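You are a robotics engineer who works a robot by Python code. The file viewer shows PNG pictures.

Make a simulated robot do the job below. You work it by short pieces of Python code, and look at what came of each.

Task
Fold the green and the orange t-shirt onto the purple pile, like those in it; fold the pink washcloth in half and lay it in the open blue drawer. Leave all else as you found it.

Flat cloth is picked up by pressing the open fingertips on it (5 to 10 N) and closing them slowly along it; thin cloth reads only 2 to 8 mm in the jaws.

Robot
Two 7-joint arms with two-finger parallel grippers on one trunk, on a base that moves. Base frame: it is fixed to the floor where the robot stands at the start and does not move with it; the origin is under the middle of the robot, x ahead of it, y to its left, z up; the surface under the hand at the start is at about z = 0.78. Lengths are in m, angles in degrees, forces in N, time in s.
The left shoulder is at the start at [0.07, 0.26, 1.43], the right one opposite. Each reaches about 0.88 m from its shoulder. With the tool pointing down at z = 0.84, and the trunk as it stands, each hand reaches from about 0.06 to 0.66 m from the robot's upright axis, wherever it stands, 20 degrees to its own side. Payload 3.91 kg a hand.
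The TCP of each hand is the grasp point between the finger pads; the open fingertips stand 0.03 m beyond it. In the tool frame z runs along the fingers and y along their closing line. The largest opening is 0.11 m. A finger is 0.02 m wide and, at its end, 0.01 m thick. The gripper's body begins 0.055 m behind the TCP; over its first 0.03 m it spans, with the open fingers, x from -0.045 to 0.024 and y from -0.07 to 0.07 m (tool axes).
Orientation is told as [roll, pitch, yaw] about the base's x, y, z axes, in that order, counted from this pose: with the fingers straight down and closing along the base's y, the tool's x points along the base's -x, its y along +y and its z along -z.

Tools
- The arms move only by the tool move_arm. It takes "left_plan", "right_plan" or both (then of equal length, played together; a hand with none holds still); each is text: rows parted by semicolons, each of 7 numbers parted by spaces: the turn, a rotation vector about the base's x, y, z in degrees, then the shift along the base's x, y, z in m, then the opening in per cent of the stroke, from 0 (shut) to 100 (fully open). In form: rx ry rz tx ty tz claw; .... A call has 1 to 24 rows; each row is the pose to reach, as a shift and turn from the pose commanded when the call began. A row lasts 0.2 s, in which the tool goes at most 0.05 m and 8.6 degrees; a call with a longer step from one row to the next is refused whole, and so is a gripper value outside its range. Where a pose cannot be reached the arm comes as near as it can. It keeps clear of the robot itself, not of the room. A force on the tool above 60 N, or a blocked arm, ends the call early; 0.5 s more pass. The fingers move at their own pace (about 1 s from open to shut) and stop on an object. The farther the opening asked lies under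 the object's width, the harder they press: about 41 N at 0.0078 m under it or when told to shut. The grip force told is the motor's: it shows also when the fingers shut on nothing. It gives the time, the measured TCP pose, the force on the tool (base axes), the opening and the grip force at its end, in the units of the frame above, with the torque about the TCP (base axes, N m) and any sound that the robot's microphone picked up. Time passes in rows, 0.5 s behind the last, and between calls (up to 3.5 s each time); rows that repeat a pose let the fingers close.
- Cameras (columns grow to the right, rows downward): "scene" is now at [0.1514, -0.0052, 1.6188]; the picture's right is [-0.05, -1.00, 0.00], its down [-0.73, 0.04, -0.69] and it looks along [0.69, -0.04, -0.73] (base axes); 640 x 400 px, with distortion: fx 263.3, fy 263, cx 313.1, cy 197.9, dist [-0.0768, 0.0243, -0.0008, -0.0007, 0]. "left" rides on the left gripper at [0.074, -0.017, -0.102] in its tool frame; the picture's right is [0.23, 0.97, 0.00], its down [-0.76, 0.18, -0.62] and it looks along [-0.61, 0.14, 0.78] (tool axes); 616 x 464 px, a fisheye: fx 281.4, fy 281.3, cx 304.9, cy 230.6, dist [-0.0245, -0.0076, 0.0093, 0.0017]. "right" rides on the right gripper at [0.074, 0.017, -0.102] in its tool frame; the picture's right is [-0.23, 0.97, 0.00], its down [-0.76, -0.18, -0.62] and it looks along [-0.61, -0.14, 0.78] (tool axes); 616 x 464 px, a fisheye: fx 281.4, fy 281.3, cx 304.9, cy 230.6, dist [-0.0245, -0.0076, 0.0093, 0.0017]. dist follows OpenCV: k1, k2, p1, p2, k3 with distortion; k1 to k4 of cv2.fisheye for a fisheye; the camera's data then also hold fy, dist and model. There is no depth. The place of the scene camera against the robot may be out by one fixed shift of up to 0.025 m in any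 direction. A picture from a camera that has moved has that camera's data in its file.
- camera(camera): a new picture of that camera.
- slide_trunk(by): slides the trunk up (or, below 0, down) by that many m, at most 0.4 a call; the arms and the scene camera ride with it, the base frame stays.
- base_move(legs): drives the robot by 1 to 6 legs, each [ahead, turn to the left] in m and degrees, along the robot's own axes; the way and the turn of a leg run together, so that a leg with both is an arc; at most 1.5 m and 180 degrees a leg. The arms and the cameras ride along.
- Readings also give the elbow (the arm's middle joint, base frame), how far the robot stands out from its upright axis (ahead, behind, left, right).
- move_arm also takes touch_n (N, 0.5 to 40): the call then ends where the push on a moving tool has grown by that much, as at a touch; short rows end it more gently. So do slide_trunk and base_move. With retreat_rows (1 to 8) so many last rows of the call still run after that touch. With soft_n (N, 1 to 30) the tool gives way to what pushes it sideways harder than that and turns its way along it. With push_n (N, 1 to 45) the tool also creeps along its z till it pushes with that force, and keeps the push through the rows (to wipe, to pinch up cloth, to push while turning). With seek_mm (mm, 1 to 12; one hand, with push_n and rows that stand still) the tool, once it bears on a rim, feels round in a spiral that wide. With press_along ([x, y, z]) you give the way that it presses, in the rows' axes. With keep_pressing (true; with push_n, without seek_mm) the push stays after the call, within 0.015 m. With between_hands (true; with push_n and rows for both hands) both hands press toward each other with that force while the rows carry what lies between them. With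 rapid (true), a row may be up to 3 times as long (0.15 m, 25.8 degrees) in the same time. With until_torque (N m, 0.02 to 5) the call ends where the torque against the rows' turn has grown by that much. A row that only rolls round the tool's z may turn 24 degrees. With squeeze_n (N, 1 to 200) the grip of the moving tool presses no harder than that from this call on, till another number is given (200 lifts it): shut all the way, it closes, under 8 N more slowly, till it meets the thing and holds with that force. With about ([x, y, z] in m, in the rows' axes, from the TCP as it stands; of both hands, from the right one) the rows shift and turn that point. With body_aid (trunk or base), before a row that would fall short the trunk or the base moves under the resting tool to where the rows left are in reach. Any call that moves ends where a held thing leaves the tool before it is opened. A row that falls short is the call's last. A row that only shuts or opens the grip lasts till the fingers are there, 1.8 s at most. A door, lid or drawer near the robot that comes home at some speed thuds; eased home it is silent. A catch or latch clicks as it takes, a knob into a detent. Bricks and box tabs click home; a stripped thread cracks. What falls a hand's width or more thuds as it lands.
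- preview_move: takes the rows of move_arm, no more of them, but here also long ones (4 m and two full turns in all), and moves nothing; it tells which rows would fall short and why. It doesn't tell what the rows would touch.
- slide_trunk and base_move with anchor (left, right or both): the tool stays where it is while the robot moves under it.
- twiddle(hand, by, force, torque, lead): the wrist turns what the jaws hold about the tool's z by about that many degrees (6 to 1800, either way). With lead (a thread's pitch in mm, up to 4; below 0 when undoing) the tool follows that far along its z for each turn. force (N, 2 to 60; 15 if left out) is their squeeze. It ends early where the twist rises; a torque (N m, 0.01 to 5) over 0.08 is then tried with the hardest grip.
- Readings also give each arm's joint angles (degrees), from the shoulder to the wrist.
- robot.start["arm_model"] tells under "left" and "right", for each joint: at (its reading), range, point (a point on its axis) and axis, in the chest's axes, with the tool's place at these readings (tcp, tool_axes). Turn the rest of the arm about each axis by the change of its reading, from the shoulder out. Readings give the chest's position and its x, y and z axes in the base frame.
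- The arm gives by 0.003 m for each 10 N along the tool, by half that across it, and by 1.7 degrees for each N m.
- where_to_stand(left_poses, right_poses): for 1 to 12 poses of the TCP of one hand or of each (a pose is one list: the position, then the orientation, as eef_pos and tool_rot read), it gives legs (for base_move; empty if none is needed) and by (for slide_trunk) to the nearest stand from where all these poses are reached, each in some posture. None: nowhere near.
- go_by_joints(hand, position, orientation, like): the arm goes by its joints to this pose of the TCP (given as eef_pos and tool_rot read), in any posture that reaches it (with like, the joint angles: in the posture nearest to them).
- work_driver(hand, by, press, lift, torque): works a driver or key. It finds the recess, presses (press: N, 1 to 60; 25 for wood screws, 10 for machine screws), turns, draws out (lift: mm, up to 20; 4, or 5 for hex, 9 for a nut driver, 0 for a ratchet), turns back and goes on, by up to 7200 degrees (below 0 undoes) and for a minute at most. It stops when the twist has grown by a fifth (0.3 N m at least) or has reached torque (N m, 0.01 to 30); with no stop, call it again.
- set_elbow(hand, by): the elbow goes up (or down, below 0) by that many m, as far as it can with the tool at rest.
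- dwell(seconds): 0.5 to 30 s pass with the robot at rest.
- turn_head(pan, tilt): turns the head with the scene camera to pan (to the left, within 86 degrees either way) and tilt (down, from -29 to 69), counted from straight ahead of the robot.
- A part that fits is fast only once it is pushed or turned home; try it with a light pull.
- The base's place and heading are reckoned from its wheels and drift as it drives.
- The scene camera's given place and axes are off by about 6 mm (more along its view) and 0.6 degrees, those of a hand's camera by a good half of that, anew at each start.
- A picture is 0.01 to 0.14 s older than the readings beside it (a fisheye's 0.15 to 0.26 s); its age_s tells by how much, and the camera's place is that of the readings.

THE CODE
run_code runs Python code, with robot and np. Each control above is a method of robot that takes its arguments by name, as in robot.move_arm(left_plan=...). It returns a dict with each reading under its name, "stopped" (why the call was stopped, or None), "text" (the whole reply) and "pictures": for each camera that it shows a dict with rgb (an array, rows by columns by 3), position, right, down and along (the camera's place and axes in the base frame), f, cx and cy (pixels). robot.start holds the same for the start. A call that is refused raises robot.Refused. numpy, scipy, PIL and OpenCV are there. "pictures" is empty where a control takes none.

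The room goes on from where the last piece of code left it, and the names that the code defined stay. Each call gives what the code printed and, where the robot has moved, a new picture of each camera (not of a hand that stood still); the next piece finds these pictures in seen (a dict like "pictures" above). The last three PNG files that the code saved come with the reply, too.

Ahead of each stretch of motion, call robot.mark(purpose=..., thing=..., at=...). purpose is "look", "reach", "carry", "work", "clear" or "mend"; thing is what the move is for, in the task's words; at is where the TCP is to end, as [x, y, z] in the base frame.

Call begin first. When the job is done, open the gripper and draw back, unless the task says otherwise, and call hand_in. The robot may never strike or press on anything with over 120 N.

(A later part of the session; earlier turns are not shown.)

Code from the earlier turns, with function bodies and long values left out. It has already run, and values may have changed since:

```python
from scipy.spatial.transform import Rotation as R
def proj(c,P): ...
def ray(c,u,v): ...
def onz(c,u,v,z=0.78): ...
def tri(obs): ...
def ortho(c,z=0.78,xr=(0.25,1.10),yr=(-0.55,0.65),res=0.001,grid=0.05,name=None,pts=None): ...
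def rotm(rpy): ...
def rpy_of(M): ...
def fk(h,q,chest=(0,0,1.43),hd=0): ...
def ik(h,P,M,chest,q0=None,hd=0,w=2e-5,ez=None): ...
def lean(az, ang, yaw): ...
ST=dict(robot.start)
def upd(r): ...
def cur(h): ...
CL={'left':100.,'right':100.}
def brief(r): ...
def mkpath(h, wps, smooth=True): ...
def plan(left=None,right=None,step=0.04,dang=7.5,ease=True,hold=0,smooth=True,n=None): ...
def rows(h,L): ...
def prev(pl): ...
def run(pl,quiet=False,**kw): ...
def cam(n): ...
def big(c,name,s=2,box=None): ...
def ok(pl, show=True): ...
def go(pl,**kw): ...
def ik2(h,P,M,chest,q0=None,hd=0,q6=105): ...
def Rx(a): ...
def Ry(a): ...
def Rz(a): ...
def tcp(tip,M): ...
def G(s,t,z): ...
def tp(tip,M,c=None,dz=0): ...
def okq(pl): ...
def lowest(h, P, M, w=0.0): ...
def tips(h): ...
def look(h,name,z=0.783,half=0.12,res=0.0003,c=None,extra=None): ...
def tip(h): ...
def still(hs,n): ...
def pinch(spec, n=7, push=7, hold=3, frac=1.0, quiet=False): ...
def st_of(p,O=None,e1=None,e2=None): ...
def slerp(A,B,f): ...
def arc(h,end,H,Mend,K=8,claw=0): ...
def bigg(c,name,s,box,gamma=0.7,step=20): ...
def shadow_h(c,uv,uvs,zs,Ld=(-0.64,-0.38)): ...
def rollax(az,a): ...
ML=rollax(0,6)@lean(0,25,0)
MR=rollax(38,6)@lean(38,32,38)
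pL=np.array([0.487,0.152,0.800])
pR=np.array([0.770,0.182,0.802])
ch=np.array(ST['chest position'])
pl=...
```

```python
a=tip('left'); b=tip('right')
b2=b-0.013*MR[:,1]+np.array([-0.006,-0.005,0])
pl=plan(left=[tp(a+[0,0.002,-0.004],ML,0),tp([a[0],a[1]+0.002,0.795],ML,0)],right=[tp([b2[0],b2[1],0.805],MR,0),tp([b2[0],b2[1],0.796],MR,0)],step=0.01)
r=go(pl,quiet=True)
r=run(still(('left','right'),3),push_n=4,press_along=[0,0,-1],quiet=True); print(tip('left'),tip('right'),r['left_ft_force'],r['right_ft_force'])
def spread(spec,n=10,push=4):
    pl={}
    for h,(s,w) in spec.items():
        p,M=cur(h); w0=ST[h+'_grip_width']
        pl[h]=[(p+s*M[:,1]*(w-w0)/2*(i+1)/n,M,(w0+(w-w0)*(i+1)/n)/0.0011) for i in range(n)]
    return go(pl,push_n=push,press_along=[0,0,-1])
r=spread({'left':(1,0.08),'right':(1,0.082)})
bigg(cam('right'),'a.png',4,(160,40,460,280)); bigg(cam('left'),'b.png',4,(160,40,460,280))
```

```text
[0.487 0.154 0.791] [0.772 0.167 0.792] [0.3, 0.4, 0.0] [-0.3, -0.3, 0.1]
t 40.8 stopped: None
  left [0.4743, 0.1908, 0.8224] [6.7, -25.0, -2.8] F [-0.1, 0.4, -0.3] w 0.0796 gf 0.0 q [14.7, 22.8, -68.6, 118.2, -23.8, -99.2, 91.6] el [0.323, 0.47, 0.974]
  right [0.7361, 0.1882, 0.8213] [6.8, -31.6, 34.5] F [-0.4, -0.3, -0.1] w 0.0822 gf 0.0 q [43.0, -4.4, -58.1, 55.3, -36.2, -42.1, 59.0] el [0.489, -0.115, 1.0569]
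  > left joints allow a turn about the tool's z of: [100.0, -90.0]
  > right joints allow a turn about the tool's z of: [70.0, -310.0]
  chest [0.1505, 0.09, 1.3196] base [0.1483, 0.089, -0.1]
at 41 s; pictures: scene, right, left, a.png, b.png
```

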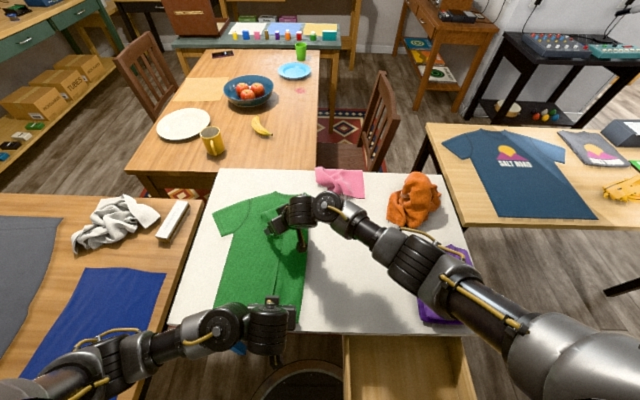

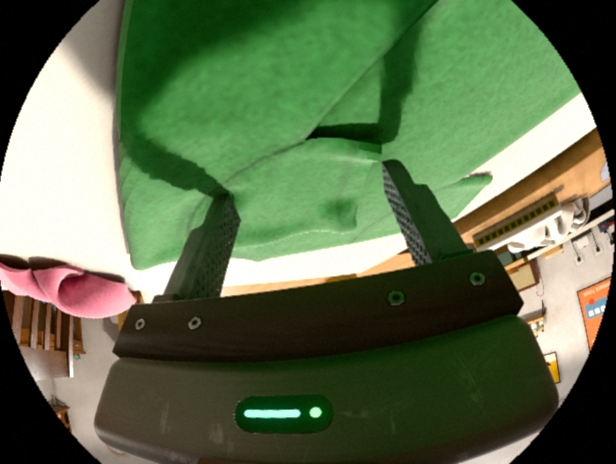

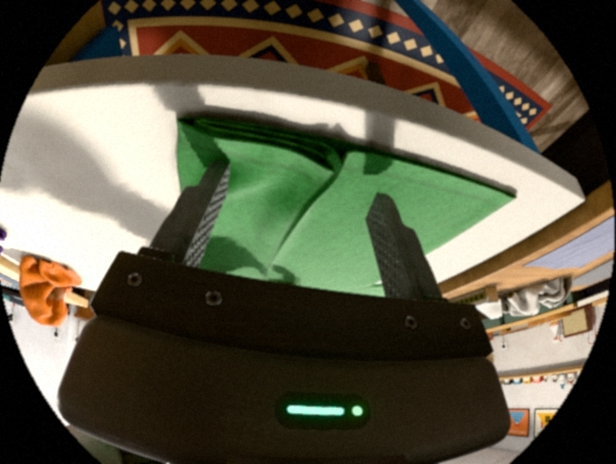

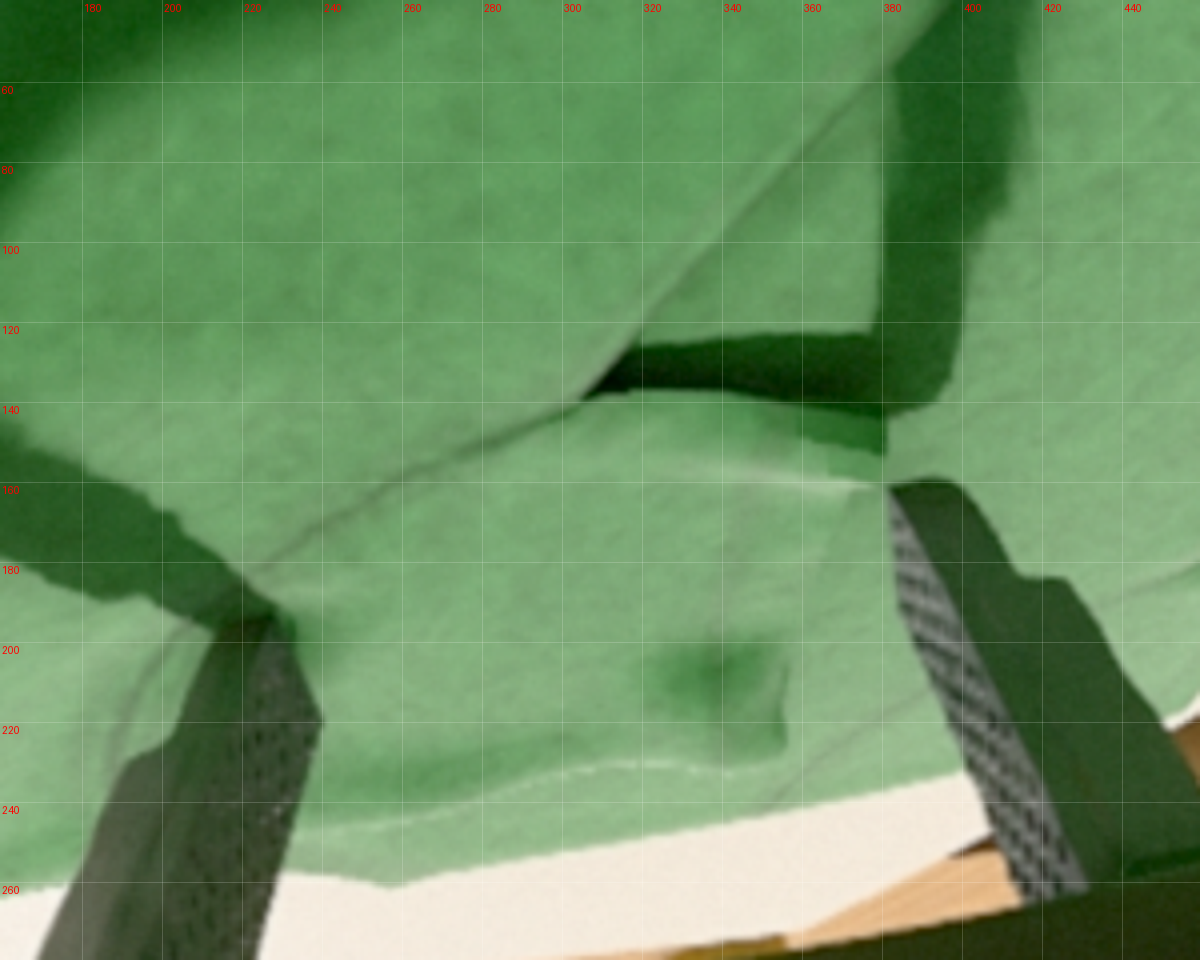

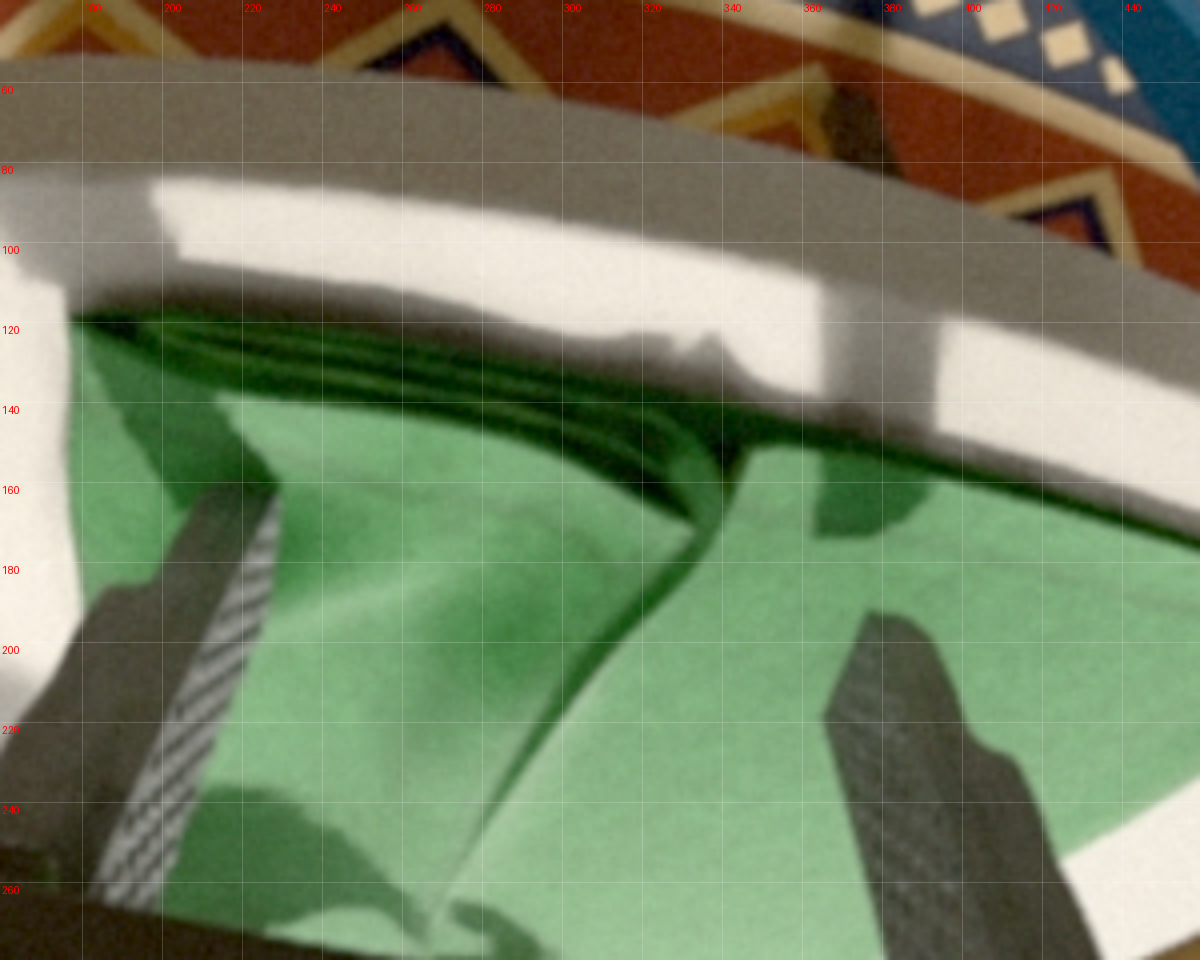

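```python
for dz in (0,0.04,0.08):
  for yend in (0.23,0.27):
    MR=lean(15,30,15); MRm=lean(10,30,10); MR2=lean(28,42,5); ML=lean(-5,22,-5); MLm=lean(-25,35,-10); ML2=Rx(-30)@lean(0,28,0)
    ym=yend-0.27
    Rw=[tp([0.83,0.13,0.83],MR,30,dz),tp([0.852,0.108,0.79],MR,30,dz),tp([0.845,ym,0.90],MRm,0,dz),tp([0.84,yend-0.15,0.95],lean(20,36,8),0,dz),tp([0.84,yend,0.81],MR2,0,dz)]
    Lw=[tp([0.48,0.15,0.83],ML,30,dz),tp([0.477,0.136,0.79],ML,30,dz),tp([0.467,ym+0.028,0.90],MLm,0,dz),tp([0.465,yend-0.122,0.95],lean(-25,40,-5),0,dz),tp([0.465,yend+0.028,0.81],ML2,0,dz)]
    print(dz,yend,okq(plan(left=Lw,right=Rw)))
```

```text
0 0.23 left rows 15-20/20 joint 4 at its end (1 is at the shoulder
0 0.27 left rows 13-19/19 joint 4 at its end (1 is at the shoulder | right rows 18-19/19 the arm would meet the robot's body; short by 0.017 m and 1.0 degrees; the last pose is in
0.04 0.23 left rows 14-20/20 joint 4, 6 at its end (1 is at the shoulder
0.04 0.27 left rows 12-19/19 joint 4, 6 at its end (1 is at the shoulder | right rows 19-19/19 the arm would meet the robot's body; short by 0.016 m and 1.0 degrees; the last pose is in
0.08 0.23 left rows 5-23/23 joint 6 at its end (1 is at the shoulder
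0.08 0.27 left rows 5-22/22 joint 6 at its end (1 is at the shoulder
at 41 s; pictures: scene
```

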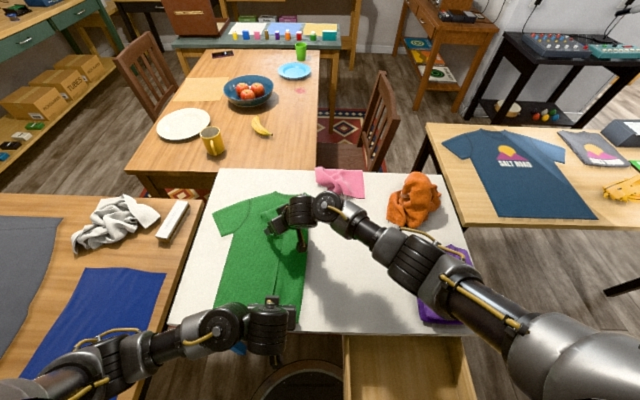

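```python
def virt(W,dth=0,dz=0,dx=0,dy=0):
    # targets as they'd be seen if the base were turned by dth / shifted and the trunk lowered by dz
    c=np.array(ST['chest position'])*[1,1,0]; H=Rz(-dth)
    return [(c+H@(np.array(p)-c-[dx,dy,0])+[0,0,dz],H@M,k) for p,M,k in W]
for dth in (10,15,20):
 for dz in (-0.03,0,0.03):
  for yend in (0.25,0.29):
    MR=lean(20,25,20); MRm=lean(15,28,15); MR2=lean(30,38,5); ML=lean(-5,20,-5); MLm=lean(-15,28,-10); ML2=Rx(-30)@lean(0,18,0)
    ym=yend-0.27
    Rw=[tp([0.83,0.13,0.83],MR,30),tp([0.852,0.108,0.79],MR,30),tp([0.845,ym,0.90],MRm,0),tp([0.84,yend-0.15,0.94],lean(20,32,8),0),tp([0.84,yend,0.81],MR2,0)]
    Lw=[tp([0.48,0.15,0.83],ML,30),tp([0.477,0.136,0.79],ML,30),tp([0.467,ym+0.028,0.90],MLm,0),tp([0.465,yend-0.122,0.94],lean(-25,30,-5),0),tp([0.465,yend+0.028,0.81],ML2,0)]
    print(dth,dz,yend,okq(plan(left=virt(Lw,dth,dz),right=virt(Rw,dth,dz))))
```

```text
10 -0.03 0.25 left rows 21-22/22 the arm would meet the robot's body; short by 0.022 m and 2.0 degrees; another posture of 
10 -0.03 0.29 left rows 20-20/20 the arm would meet the robot's body; short by 0.013 m and 1.0 degrees; another posture of  | right rows 20-20/20 the arm would meet the robot's body; short by 0.01 m and 0.0 degrees; the last pose is in 
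10 0 0.25 left rows 20-20/22 the arm would meet the robot's body; short by 0.017 m and 2.0 degrees; another posture of 
10 0 0.29 left rows 18-20/20 the arm would meet the robot's body; short by 0.031 m and 3.0 degrees; another posture of 
10 0.03 0.25 left rows 20-22/22 the arm would meet the robot's body; short by 0.01 m and 1.0 degrees; another posture of t
10 0.03 0.29 left rows 16-21/21 joint 4 at its end (1 is at the shoulder
15 -0.03 0.25 left rows 22-23/23 the arm would meet the robot's body; short by 0.023 m and 2.0 degrees; another posture of 
15 -0.03 0.29 left rows 21-21/21 the arm would meet the robot's body; short by 0.017 m and 1.0 degrees; another posture of 
15 0 0.25 left rows 21-23/23 the arm would meet the robot's body; short by 0.028 m and 3.0 degrees; another posture of 
15 0 0.29 left rows 18-21/21 the arm would meet the robot's body; short by 0.009 m and 1.0 degrees; another posture of 
15 0.03 0.25 left rows 21-23/23 the arm would meet the robot's body; short by 0.02 m and 2.0 degrees; another posture of t
15 0.03 0.29 left rows 19-22/22 the arm would meet the robot's body; short by 0.011 m and 1.0 degrees; another posture of 
20 -0.03 0.25 left rows 14-24/24 the arm would meet the robot's body; short by 0.033 m and 2.0 degrees; another posture of 
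20 -0.03 0.29 left rows 23-23/23 the arm would meet the robot's body; short by 0.025 m and 2.0 degrees; another posture of 
20 0 0.25 left rows 14-24/24 the arm would meet the robot's body; short by 0.037 m and 2.0 degrees; another posture of 
20 0 0.29 left rows 20-23/23 the arm would meet the robot's body; short by 0.025 m and 3.0 degrees; another posture of 
20 0.03 0.25 left rows 14-24/24 the arm would meet the robot's body; short by 0.028 m and 2.0 degrees; another posture of 
20 0.03 0.29 left rows 21-24/24 the arm would meet the robot's body; short by 0.024 m and 3.0 degrees; another posture of
at 41 s; pictures: scene
```

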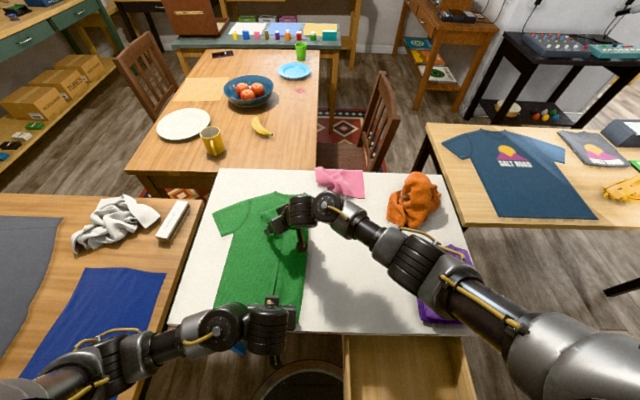

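```python
for dth,dz in ((12,0),(15,0),(15,-0.03),(12,0.02)):
 for yend in (0.25,0.28):
  for nm,ML2 in (('a',Rx(-25)@lean(0,32,0)),('b',Rx(-15)@lean(0,36,0)),('c',Rx(-35)@lean(0,30,0))):
    MR=lean(20,25,20); MRm=lean(15,28,15); MR2=lean(30,40,5); ML=lean(-5,22,-5); MLm=lean(-15,28,-10)
    ym=yend-0.27
    Rw=[tp([0.83,0.13,0.83],MR,30),tp([0.852,0.108,0.79],MR,30),tp([0.845,ym,0.90],MRm,0),tp([0.84,yend-0.15,0.94],lean(20,32,8),0),tp([0.84,yend,0.81],MR2,0)]
    Lw=[tp([0.48,0.15,0.83],ML,30),tp([0.477,0.136,0.79],ML,30),tp([0.467,ym+0.028,0.90],MLm,0),tp([0.465,yend-0.122,0.94],lean(-20,34,-5),0),tp([0.465,yend+0.028,0.81],ML2,0)]
    print(dth,dz,yend,nm,okq(plan(left=virt(Lw,dth,dz),right=virt(Rw,dth,dz))))
```

```text
12 0 0.25 a OK
12 0 0.25 b left rows 20-22/22 the arm can't take that pose from this posture; short by 0.005 m and 0.0 degrees; another 
12 0 0.25 c left rows 20-22/22 the arm would meet the robot's body; short by 0.018 m and 2.0 degrees; another posture of 
12 0 0.28 a left rows 20-21/21 the arm would meet the robot's body; short by 0.048 m and 3.0 degrees; another posture of 
12 0 0.28 b OK
12 0 0.28 c left rows 20-22/22 the arm would meet the robot's body; short by 0.013 m and 1.0 degrees; another posture of 
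15 0 0.25 a left rows 21-23/23 the arm would meet the robot's body; short by 0.006 m and 1.0 degrees; another posture of 
15 0 0.25 b left rows 21-23/23 the arm can't take that pose from this posture; short by 0.007 m and 0.0 degrees; another 
15 0 0.25 c left rows 21-23/23 the arm would meet the robot's body; short by 0.018 m and 2.0 degrees; another posture of 
15 0 0.28 a left rows 21-22/22 the arm would meet the robot's body; short by 0.047 m and 3.0 degrees; another posture of 
15 0 0.28 b OK
15 0 0.28 c left rows 21-23/23 the arm would meet the robot's body; short by 0.013 m and 1.0 degrees; another posture of 
15 -0.03 0.25 a left rows 20-23/23 the arm can't take that pose from this posture; short by 0.018 m and 2.0 degrees; another 
15 -0.03 0.25 b OK
15 -0.03 0.25 c left rows 20-23/23 the arm can't take that pose from this posture; short by 0.032 m and 4.0 degrees; another 
15 -0.03 0.28 a left rows 20-22/22 the arm would meet the robot's body; short by 0.041 m and 3.0 degrees; another posture of 
15 -0.03 0.28 b OK
15 -0.03 0.28 c left rows 18-21/21 the arm would meet the robot's body; short by 0.017 m and 2.0 degrees; another posture of 
12 0.02 0.25 a left rows 21-22/22 the arm would meet the robot's body; short by 0.03 m and 2.0 degrees; another posture of t
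12 0.02 0.25 b left rows 21-21/22 the arm can't take that pose from this posture; short by 0.031 m and 1.0 degrees; another 
12 0.02 0.25 c left rows 21-22/22 the arm would meet the robot's body; short by 0.04 m and 4.0 degrees; another posture of t
12 0.02 0.28 a left rows 20-21/21 the arm would meet the robot's body; short by 0.025 m and 2.0 degrees; another posture of 
12 0.02 0.28 b OK
12 0.02 0.28 c left rows 21-22/22 the arm would meet the robot's body; short by 0.031 m and 3.0 degrees; another posture of
at 41 s; pictures: scene
```

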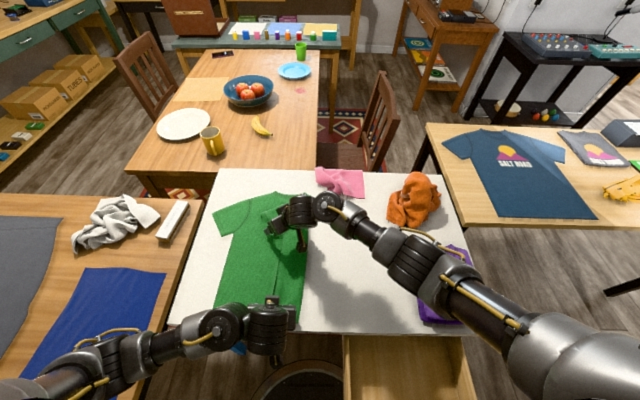

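```python
MR=lean(15,25,15); ML=lean(-3,22,-3)
a=tip('left'); b=tip('right')
robot.mark(purpose="reach",thing="green t-shirt, ends of the folded edge",at=tcp([0.85,0.11,0.79],MR).tolist())
pl=plan(left=[tp(a+[0,0,0.025],cur('left')[1],65),tp([0.478,0.138,0.83],ML,27)],right=[tp(b+[0,0,0.03],cur('right')[1],65),tp([0.848,0.112,0.835],MR,27)],step=0.025,dang=6)
r=go(pl,quiet=True)
r=upd(robot.base_move(legs=[[0,13]],anchor='both')); brief(r)
Lb=look('left','a.png',z=0.786); Rb=look('right','b.png',z=0.786)
S=cam('scene'); ortho(S,name='c.png',xr=(0.4,1.0),yr=(-0.15,0.5),res=0.0007)
```

```text
t 45.5 stopped: None
  left [0.467, 0.1394, 0.858] [0.4, -22.0, -2.8] F [-0.2, 0.1, -0.5] w 0.0294 gf 0.2 q [11.6, 6.6, -63.4, 113.9, -20.9, -99.2, 68.8] el [0.243, 0.395, 0.952]
  right [0.8354, 0.1098, 0.8617] [0.3, -25.3, 14.9] F [-0.1, 0.1, -0.1] w 0.0291 gf 0.0 q [43.9, 9.3, -38.1, 61.8, -46.7, -63.0, 77.1] el [0.559, -0.125, 1.066]
  chest [0.1507, 0.0896, 1.3202] base [0.1522, 0.0916, 13.0]
at 46 s; pictures: scene, right, left, a.png, b.png, c.png
```

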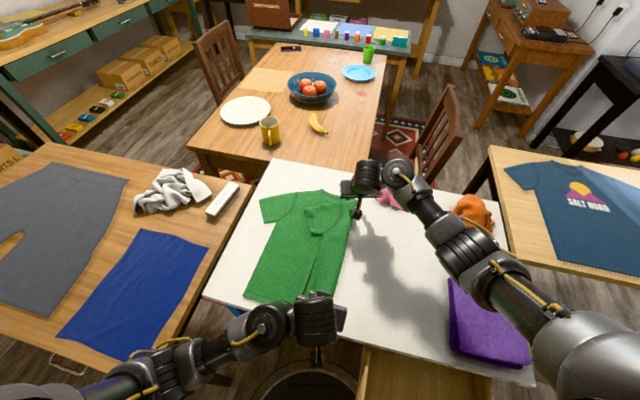

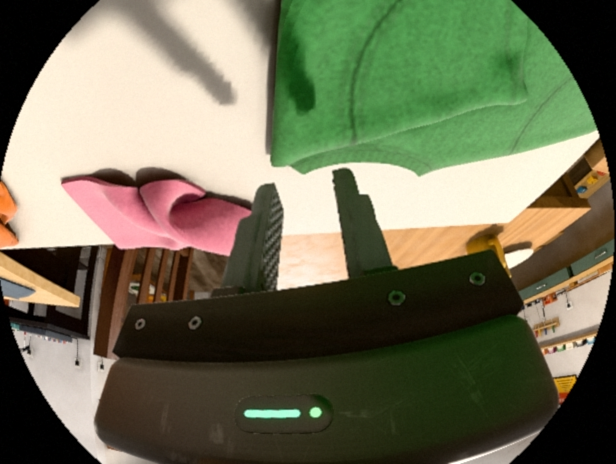

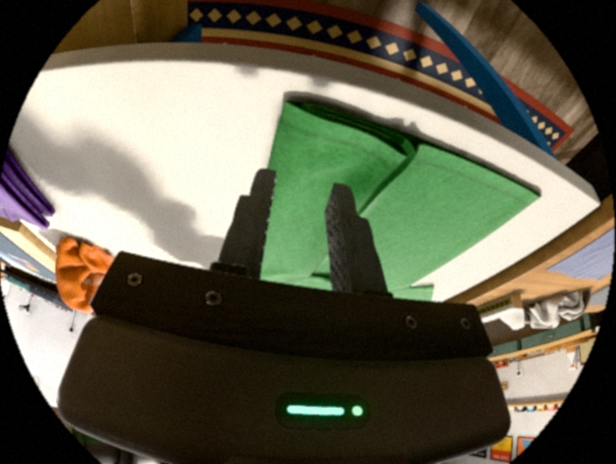

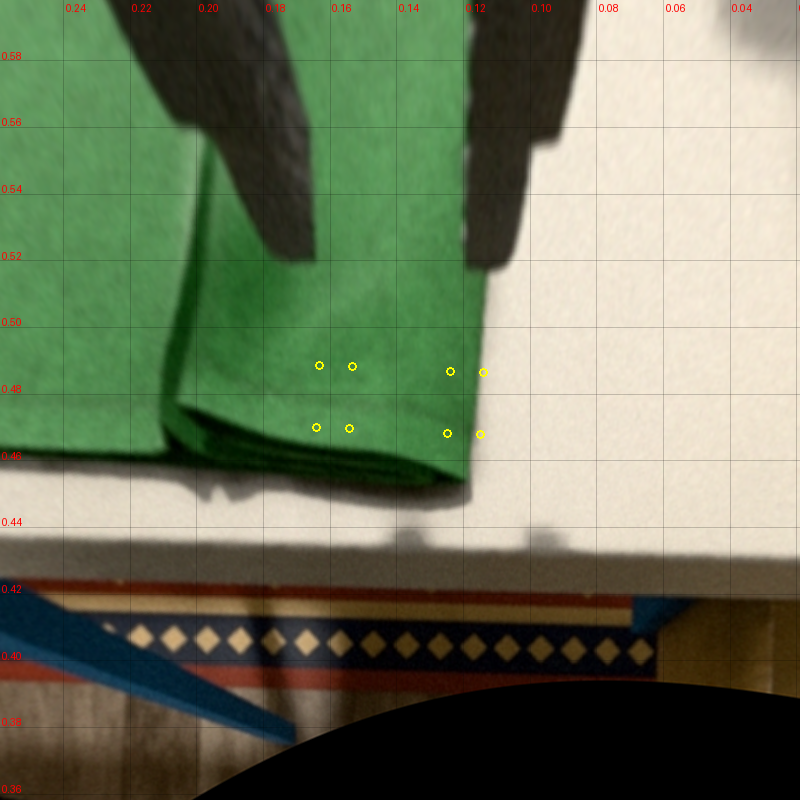

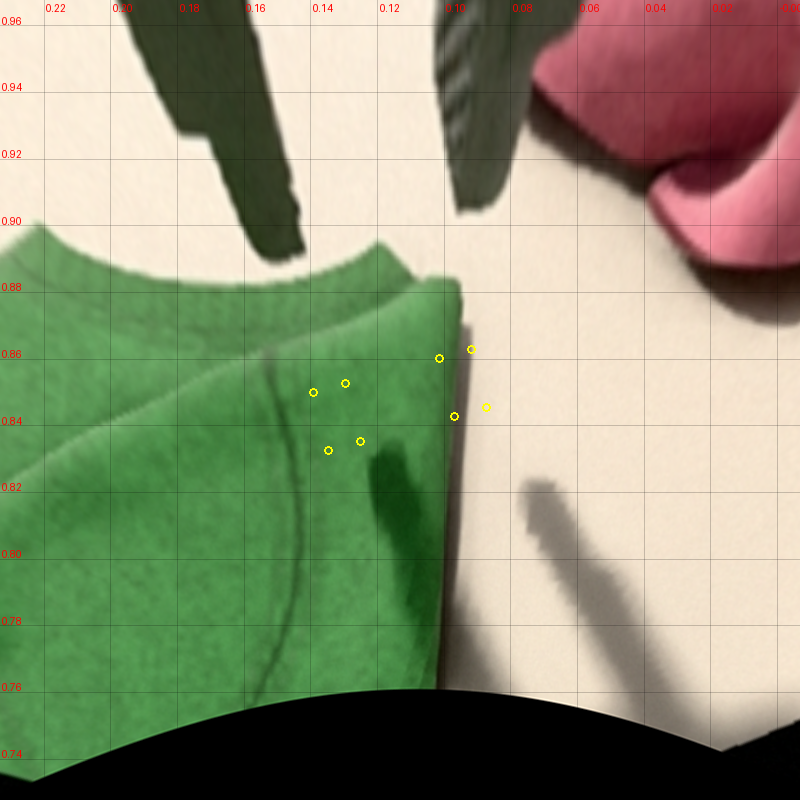

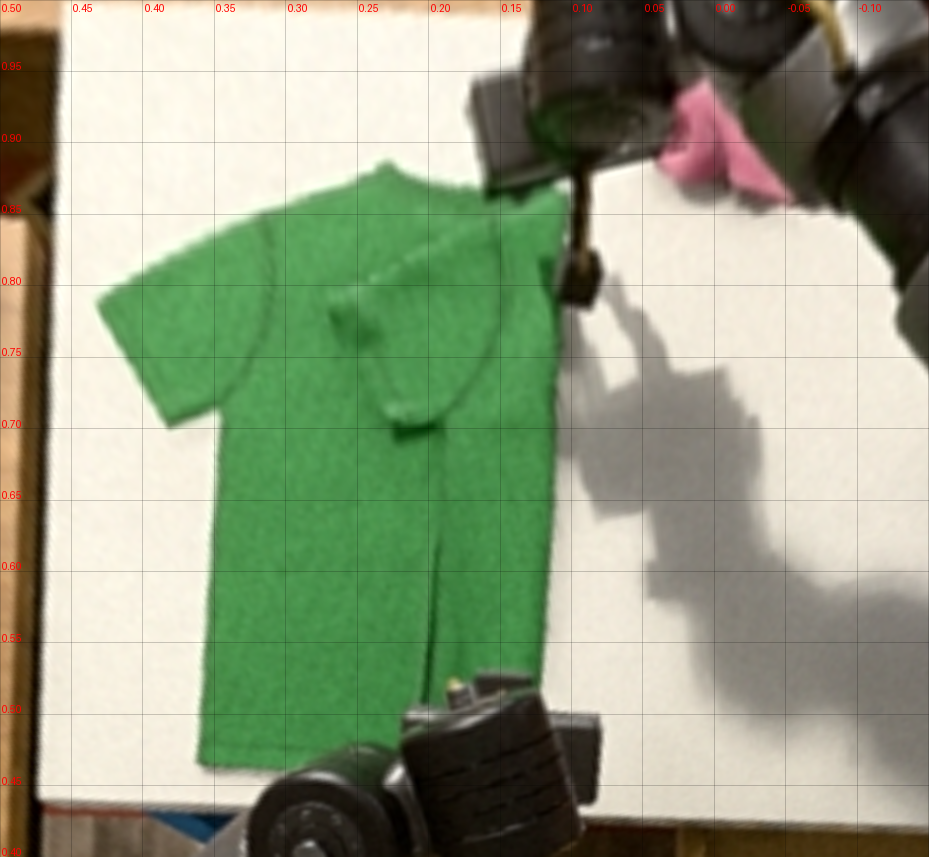

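```python
def press(hs,push=7,tries=4,**kw):
    for i in range(tries):
        r=run(still(hs,4),push_n=push,press_along=[0,0,-1],quiet=True)
        if all(r[h+'_ft_force'][2]>push*0.6 for h in hs): break
    print('press',i+1,[(tip(h),r[h+'_ft_force']) for h in hs]); return r
def pinch(spec,n=6,push=7,hold=3,frac=1.0,quiet=False,wend=0.006):
    pl={}
    for h,s in spec.items():
        p,M=cur(h); w=ST[h+'_grip_width']; d=M[:,1].copy(); d[2]=0; d/=np.linalg.norm(d)
        L=[(p+s*frac*d*(w-wend)/2*min(1,(i+1)/n),M,(CL[h]+(wend/0.0011-CL[h])*(i+1)/n) if i<n-1 else 0) for i in range(n)]
        pl[h]=L+[L[-1]]*hold
    return run(pl,push_n=push,press_along=[0,0,-1],quiet=quiet)
pL=np.array([0.480,0.133,0.787]); pR=np.array([0.853,0.112,0.788])
r=go(plan(left=[tp(pL,ML)],right=[tp(pR,MR)],step=0.012),quiet=True)
r=press(('left','right'))
robot.mark(purpose="work",thing="green t-shirt, pinch the folded edge",at=(cur('right')[0]+[0,0.011,0]).tolist())
r=pinch({'left':1,'right':1})
bigg(cam('right'),'a.png',4,(160,40,460,280)); bigg(cam('left'),'b.png',4,(160,40,460,280))
```

```text
press 1 [(array([0.48 , 0.133, 0.787]), [0.2, 1.3, 8.8]), (array([0.853, 0.112, 0.788]), [-0.3, -1.2, 6.2])]
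t 50.1 stopped: None
  left [0.4688, 0.1438, 0.8155] [-0.4, -22.4, -2.8] F [0.5, -1.5, 5.7] w 0.0026 gf 7.0 q [15.2, 10.1, -69.2, 107.8, -20.8, -90.2, 75.4] el [0.257, 0.421, 0.959]
  right [0.8382, 0.1191, 0.8149] [-0.2, -25.4, 15.0] F [-0.6, -2.2, 7.8] w 0.0031 gf 40.7 q [44.6, 7.1, -45.5, 51.6, -34.7, -55.2, 70.8] el [0.557, -0.108, 1.066]
  > left joints allow a turn about the tool's z of: [290.0, -160.0]
  > right joints allow a turn about the tool's z of: [160.0, -330.0]
  chest [0.1492, 0.0892, 1.3202] base [0.1522, 0.0916, 13.0]
at 50 s; pictures: scene, right, left, a.png, b.png
```

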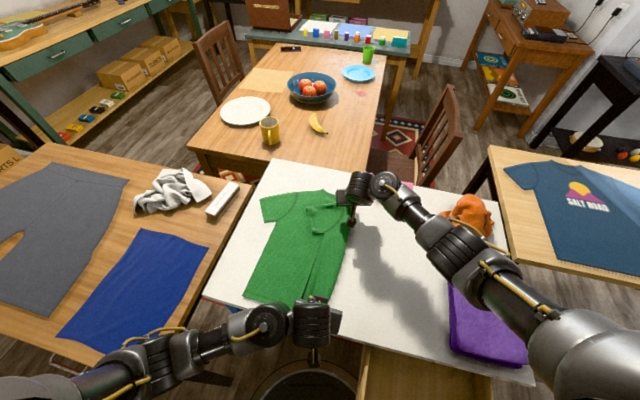

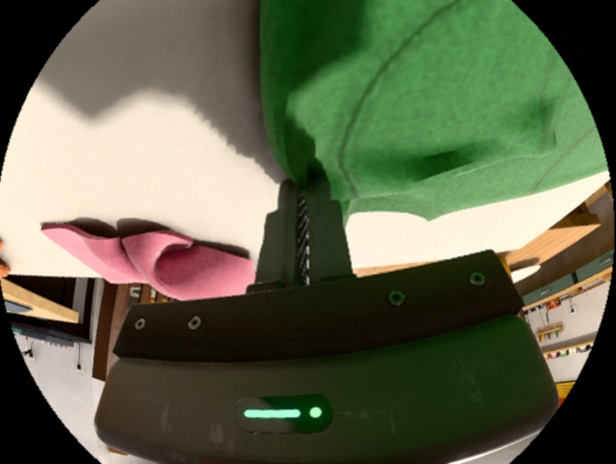

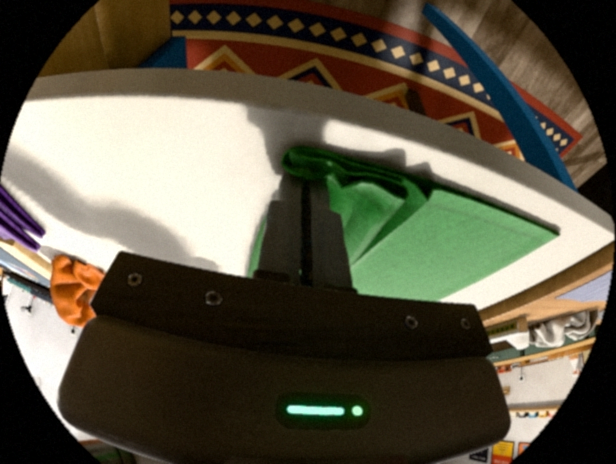

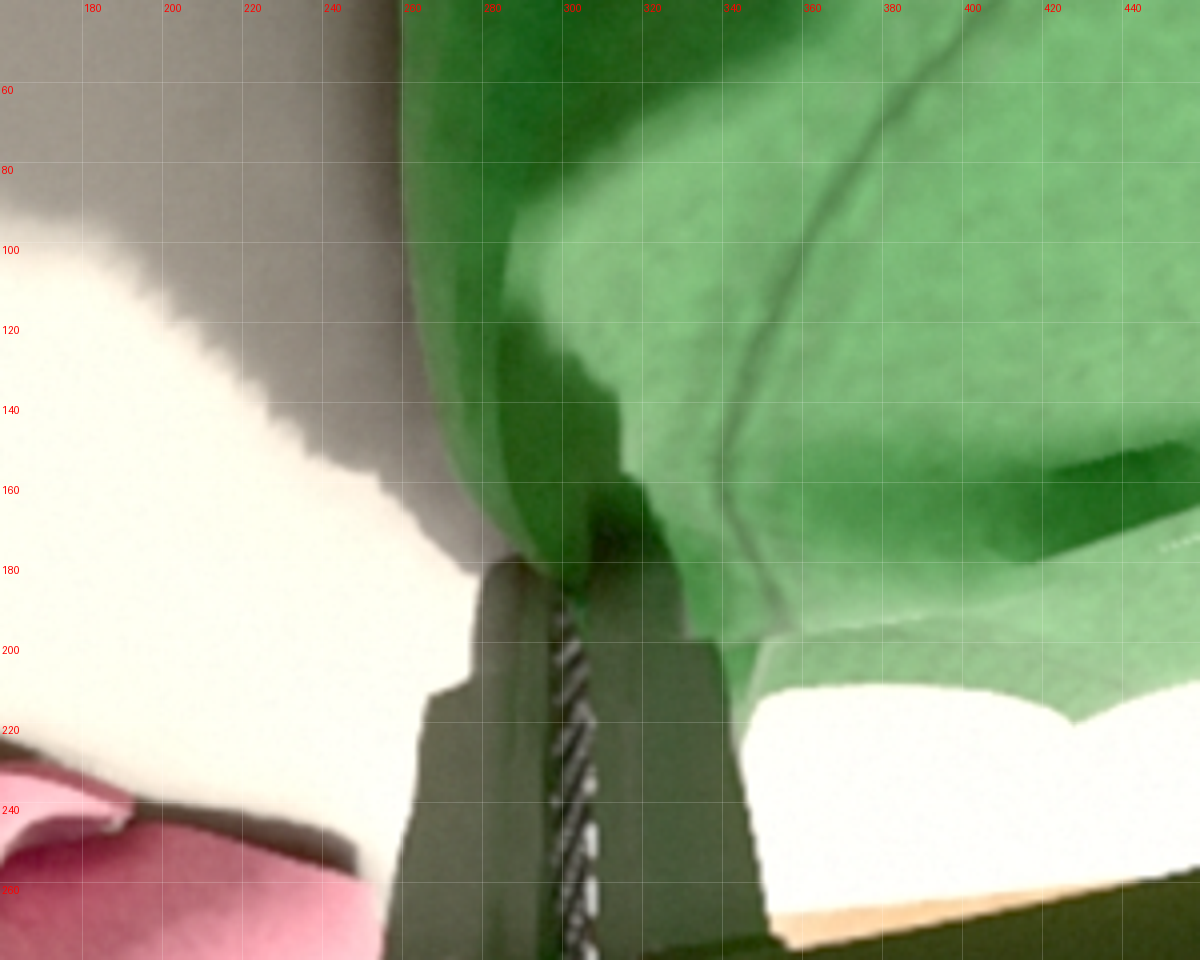

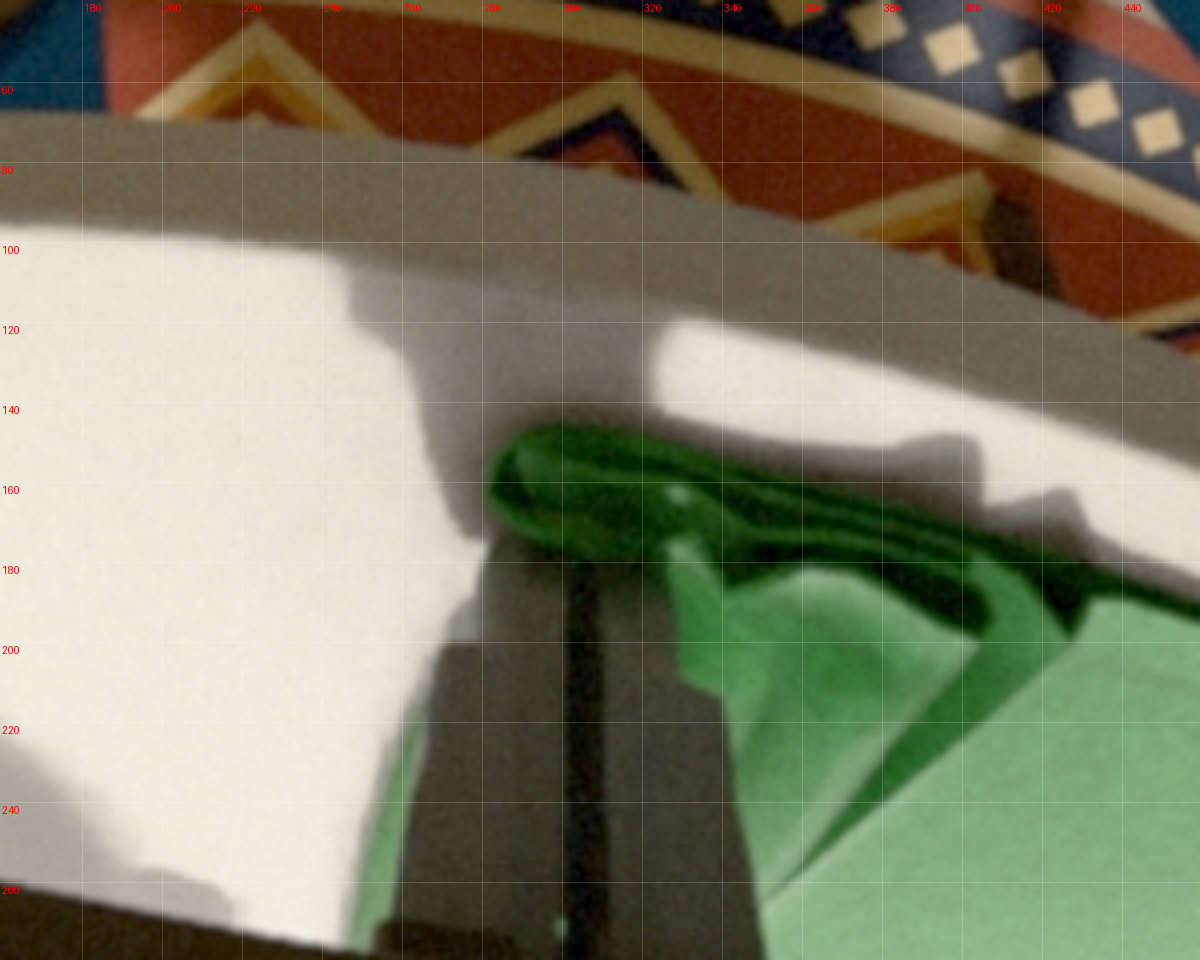

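```python
gL=tip('left').copy(); gR=tip('right').copy(); print(gL,gR)
robot.mark(purpose="work",thing="green t-shirt, roll the middle over the left flap",at=tcp([0.84,0.27,0.81],MR).tolist())
r=go(plan(left=[tp(gL+[-0.002,0,0.05],lean(-8,25,-5),0)],right=[tp(gR+[-0.002,0,0.05],MR,0)],step=0.02),squeeze_n=200)
bigg(cam('right'),'a.png',4,(160,40,460,280)); bigg(cam('left'),'b.png',4,(160,40,460,280))
```

```text
[0.48  0.143 0.788] [0.851 0.122 0.788]
t 51.6 stopped: None
  left [0.4663, 0.1467, 0.8625] [-1.0, -24.4, -5.0] F [0.5, 0.3, -0.7] w 0.0021 gf 5.2 q [11.9, 9.4, -63.8, 116.5, -21.4, -96.1, 68.1] el [0.24, 0.413, 0.953]
  right [0.8355, 0.1195, 0.8616] [-0.2, -24.8, 15.1] F [-0.6, 0.5, -0.3] w 0.0031 gf 41.2 q [44.2, 7.6, -37.6, 60.1, -45.1, -64.1, 75.0] el [0.559, -0.114, 1.067]
  > left joints allow a turn about the tool's z of: [260.0, -120.0]
  > right joints allow a turn about the tool's z of: [180.0, -330.0]
  chest [0.1506, 0.0899, 1.3201] base [0.1522, 0.0916, 13.0]
at 52 s; pictures: scene, right, left, a.png, b.png
```

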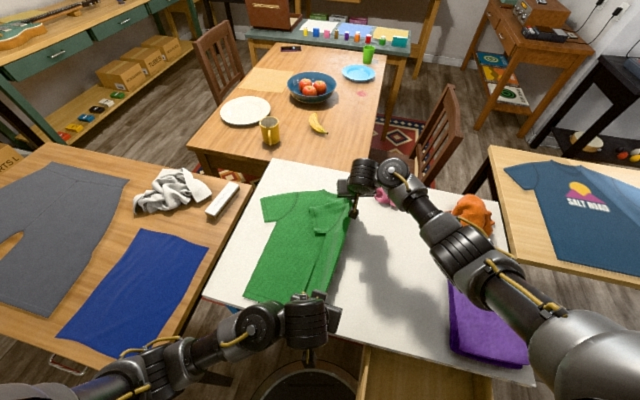

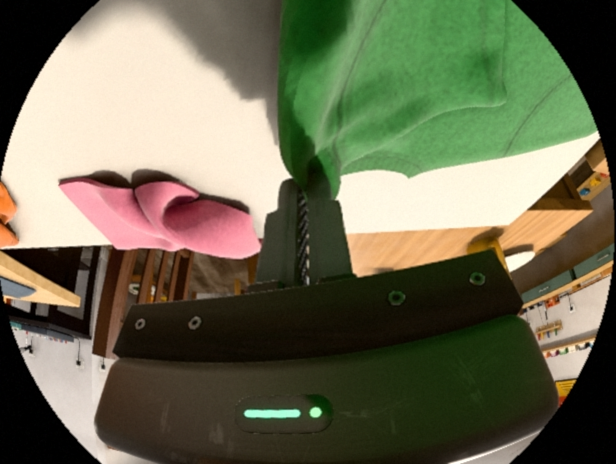

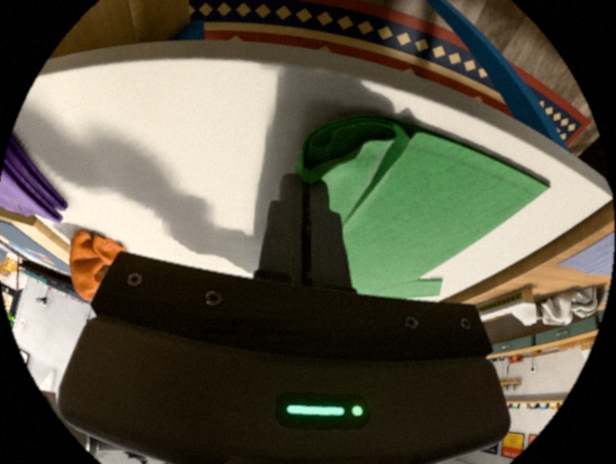

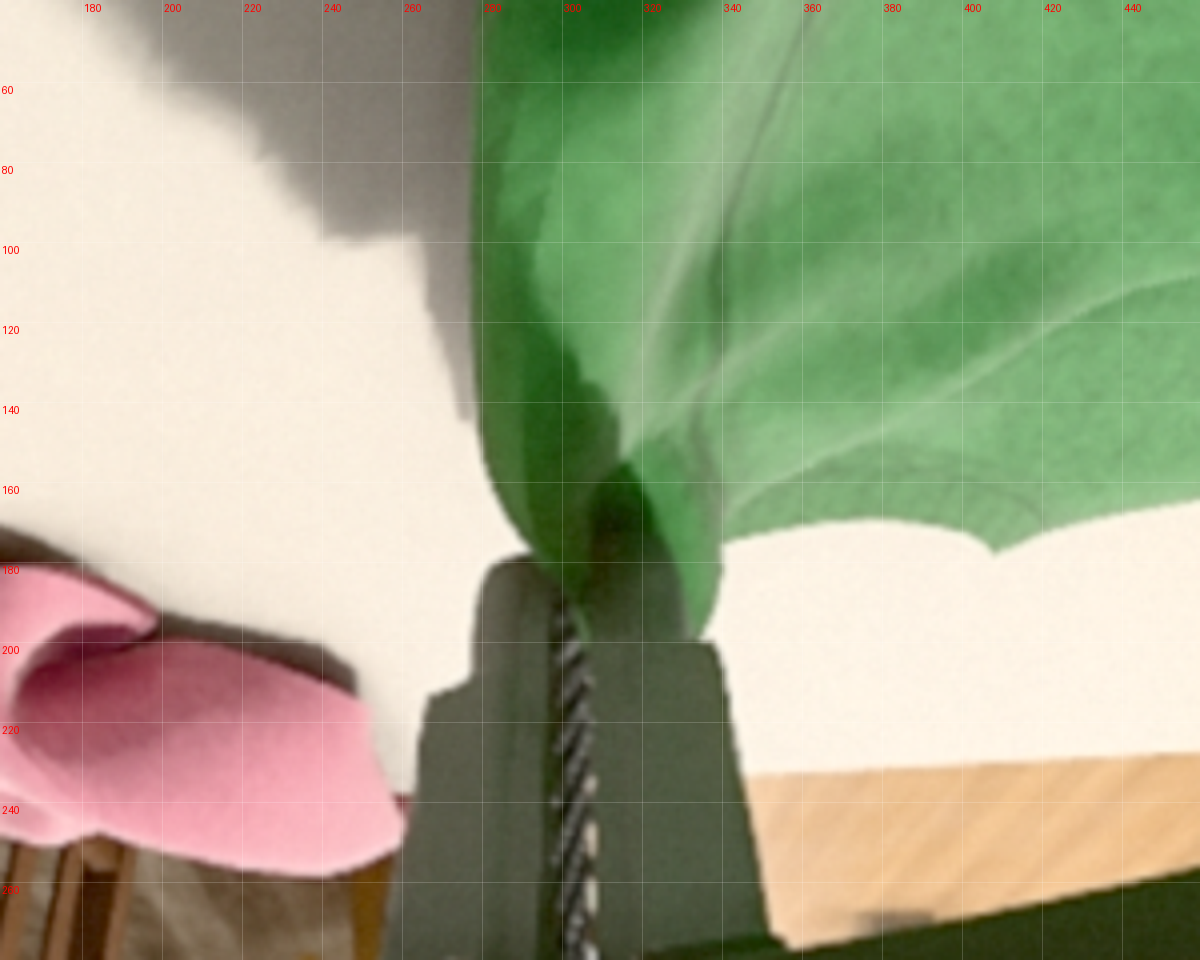

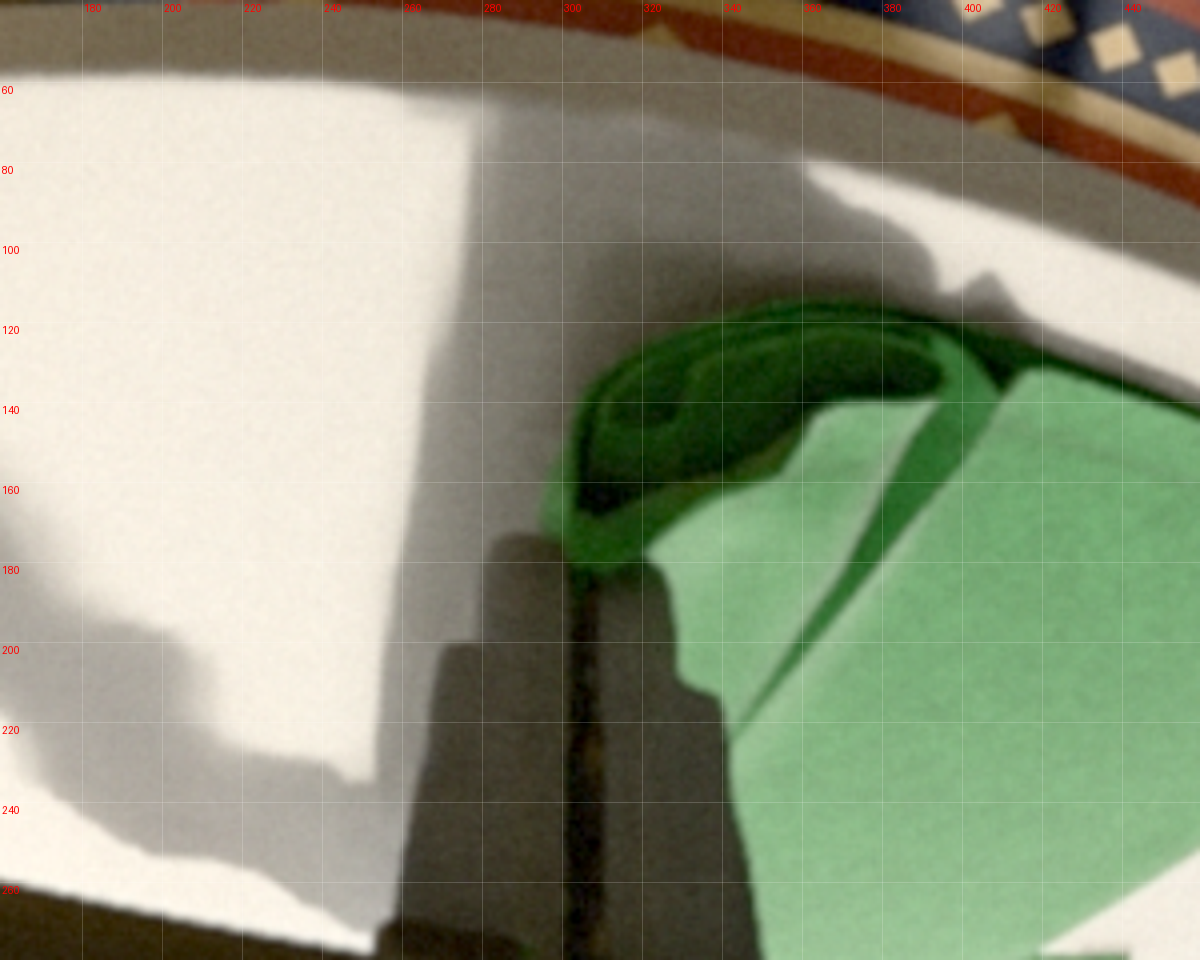

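```python
robot.mark(purpose="mend",thing="green t-shirt, grip all layers at the hem",at=tcp([0.48,0.15,0.787],ML).tolist())
r=go(plan(left=[tp([0.478,0.135,0.81],ML,0),tp([0.479,0.125,0.795],ML,0),tp([0.479,0.126,0.797],ML,33),tp([0.481,0.147,0.808],ML,33)],step=0.012))
Lb=look('left','a.png',z=0.786); bigg(Lb,'b.png',4,(160,40,460,280))
```

```text
t 53.4 stopped: None
  left [0.4695, 0.1477, 0.8355] [-0.2, -22.3, -2.8] F [0.4, -0.3, -0.4] w 0.0361 gf 0.0 q [12.9, 9.2, -65.4, 111.3, -20.7, -94.0, 71.1] el [0.246, 0.413, 0.955]
  right [0.8357, 0.1195, 0.8612] [-0.2, -24.8, 15.1] F [-0.5, 0.3, -0.1] w 0.0031 gf 41.1 q [44.2, 7.6, -37.6, 60.0, -45.0, -64.1, 74.9] el [0.559, -0.114, 1.067]
  > left joints allow a turn about the tool's z of: [270.0, -150.0]
  chest [0.1507, 0.0898, 1.3202] base [0.1522, 0.0916, 13.0]
at 53 s; pictures: scene, left, a.png, b.png
```

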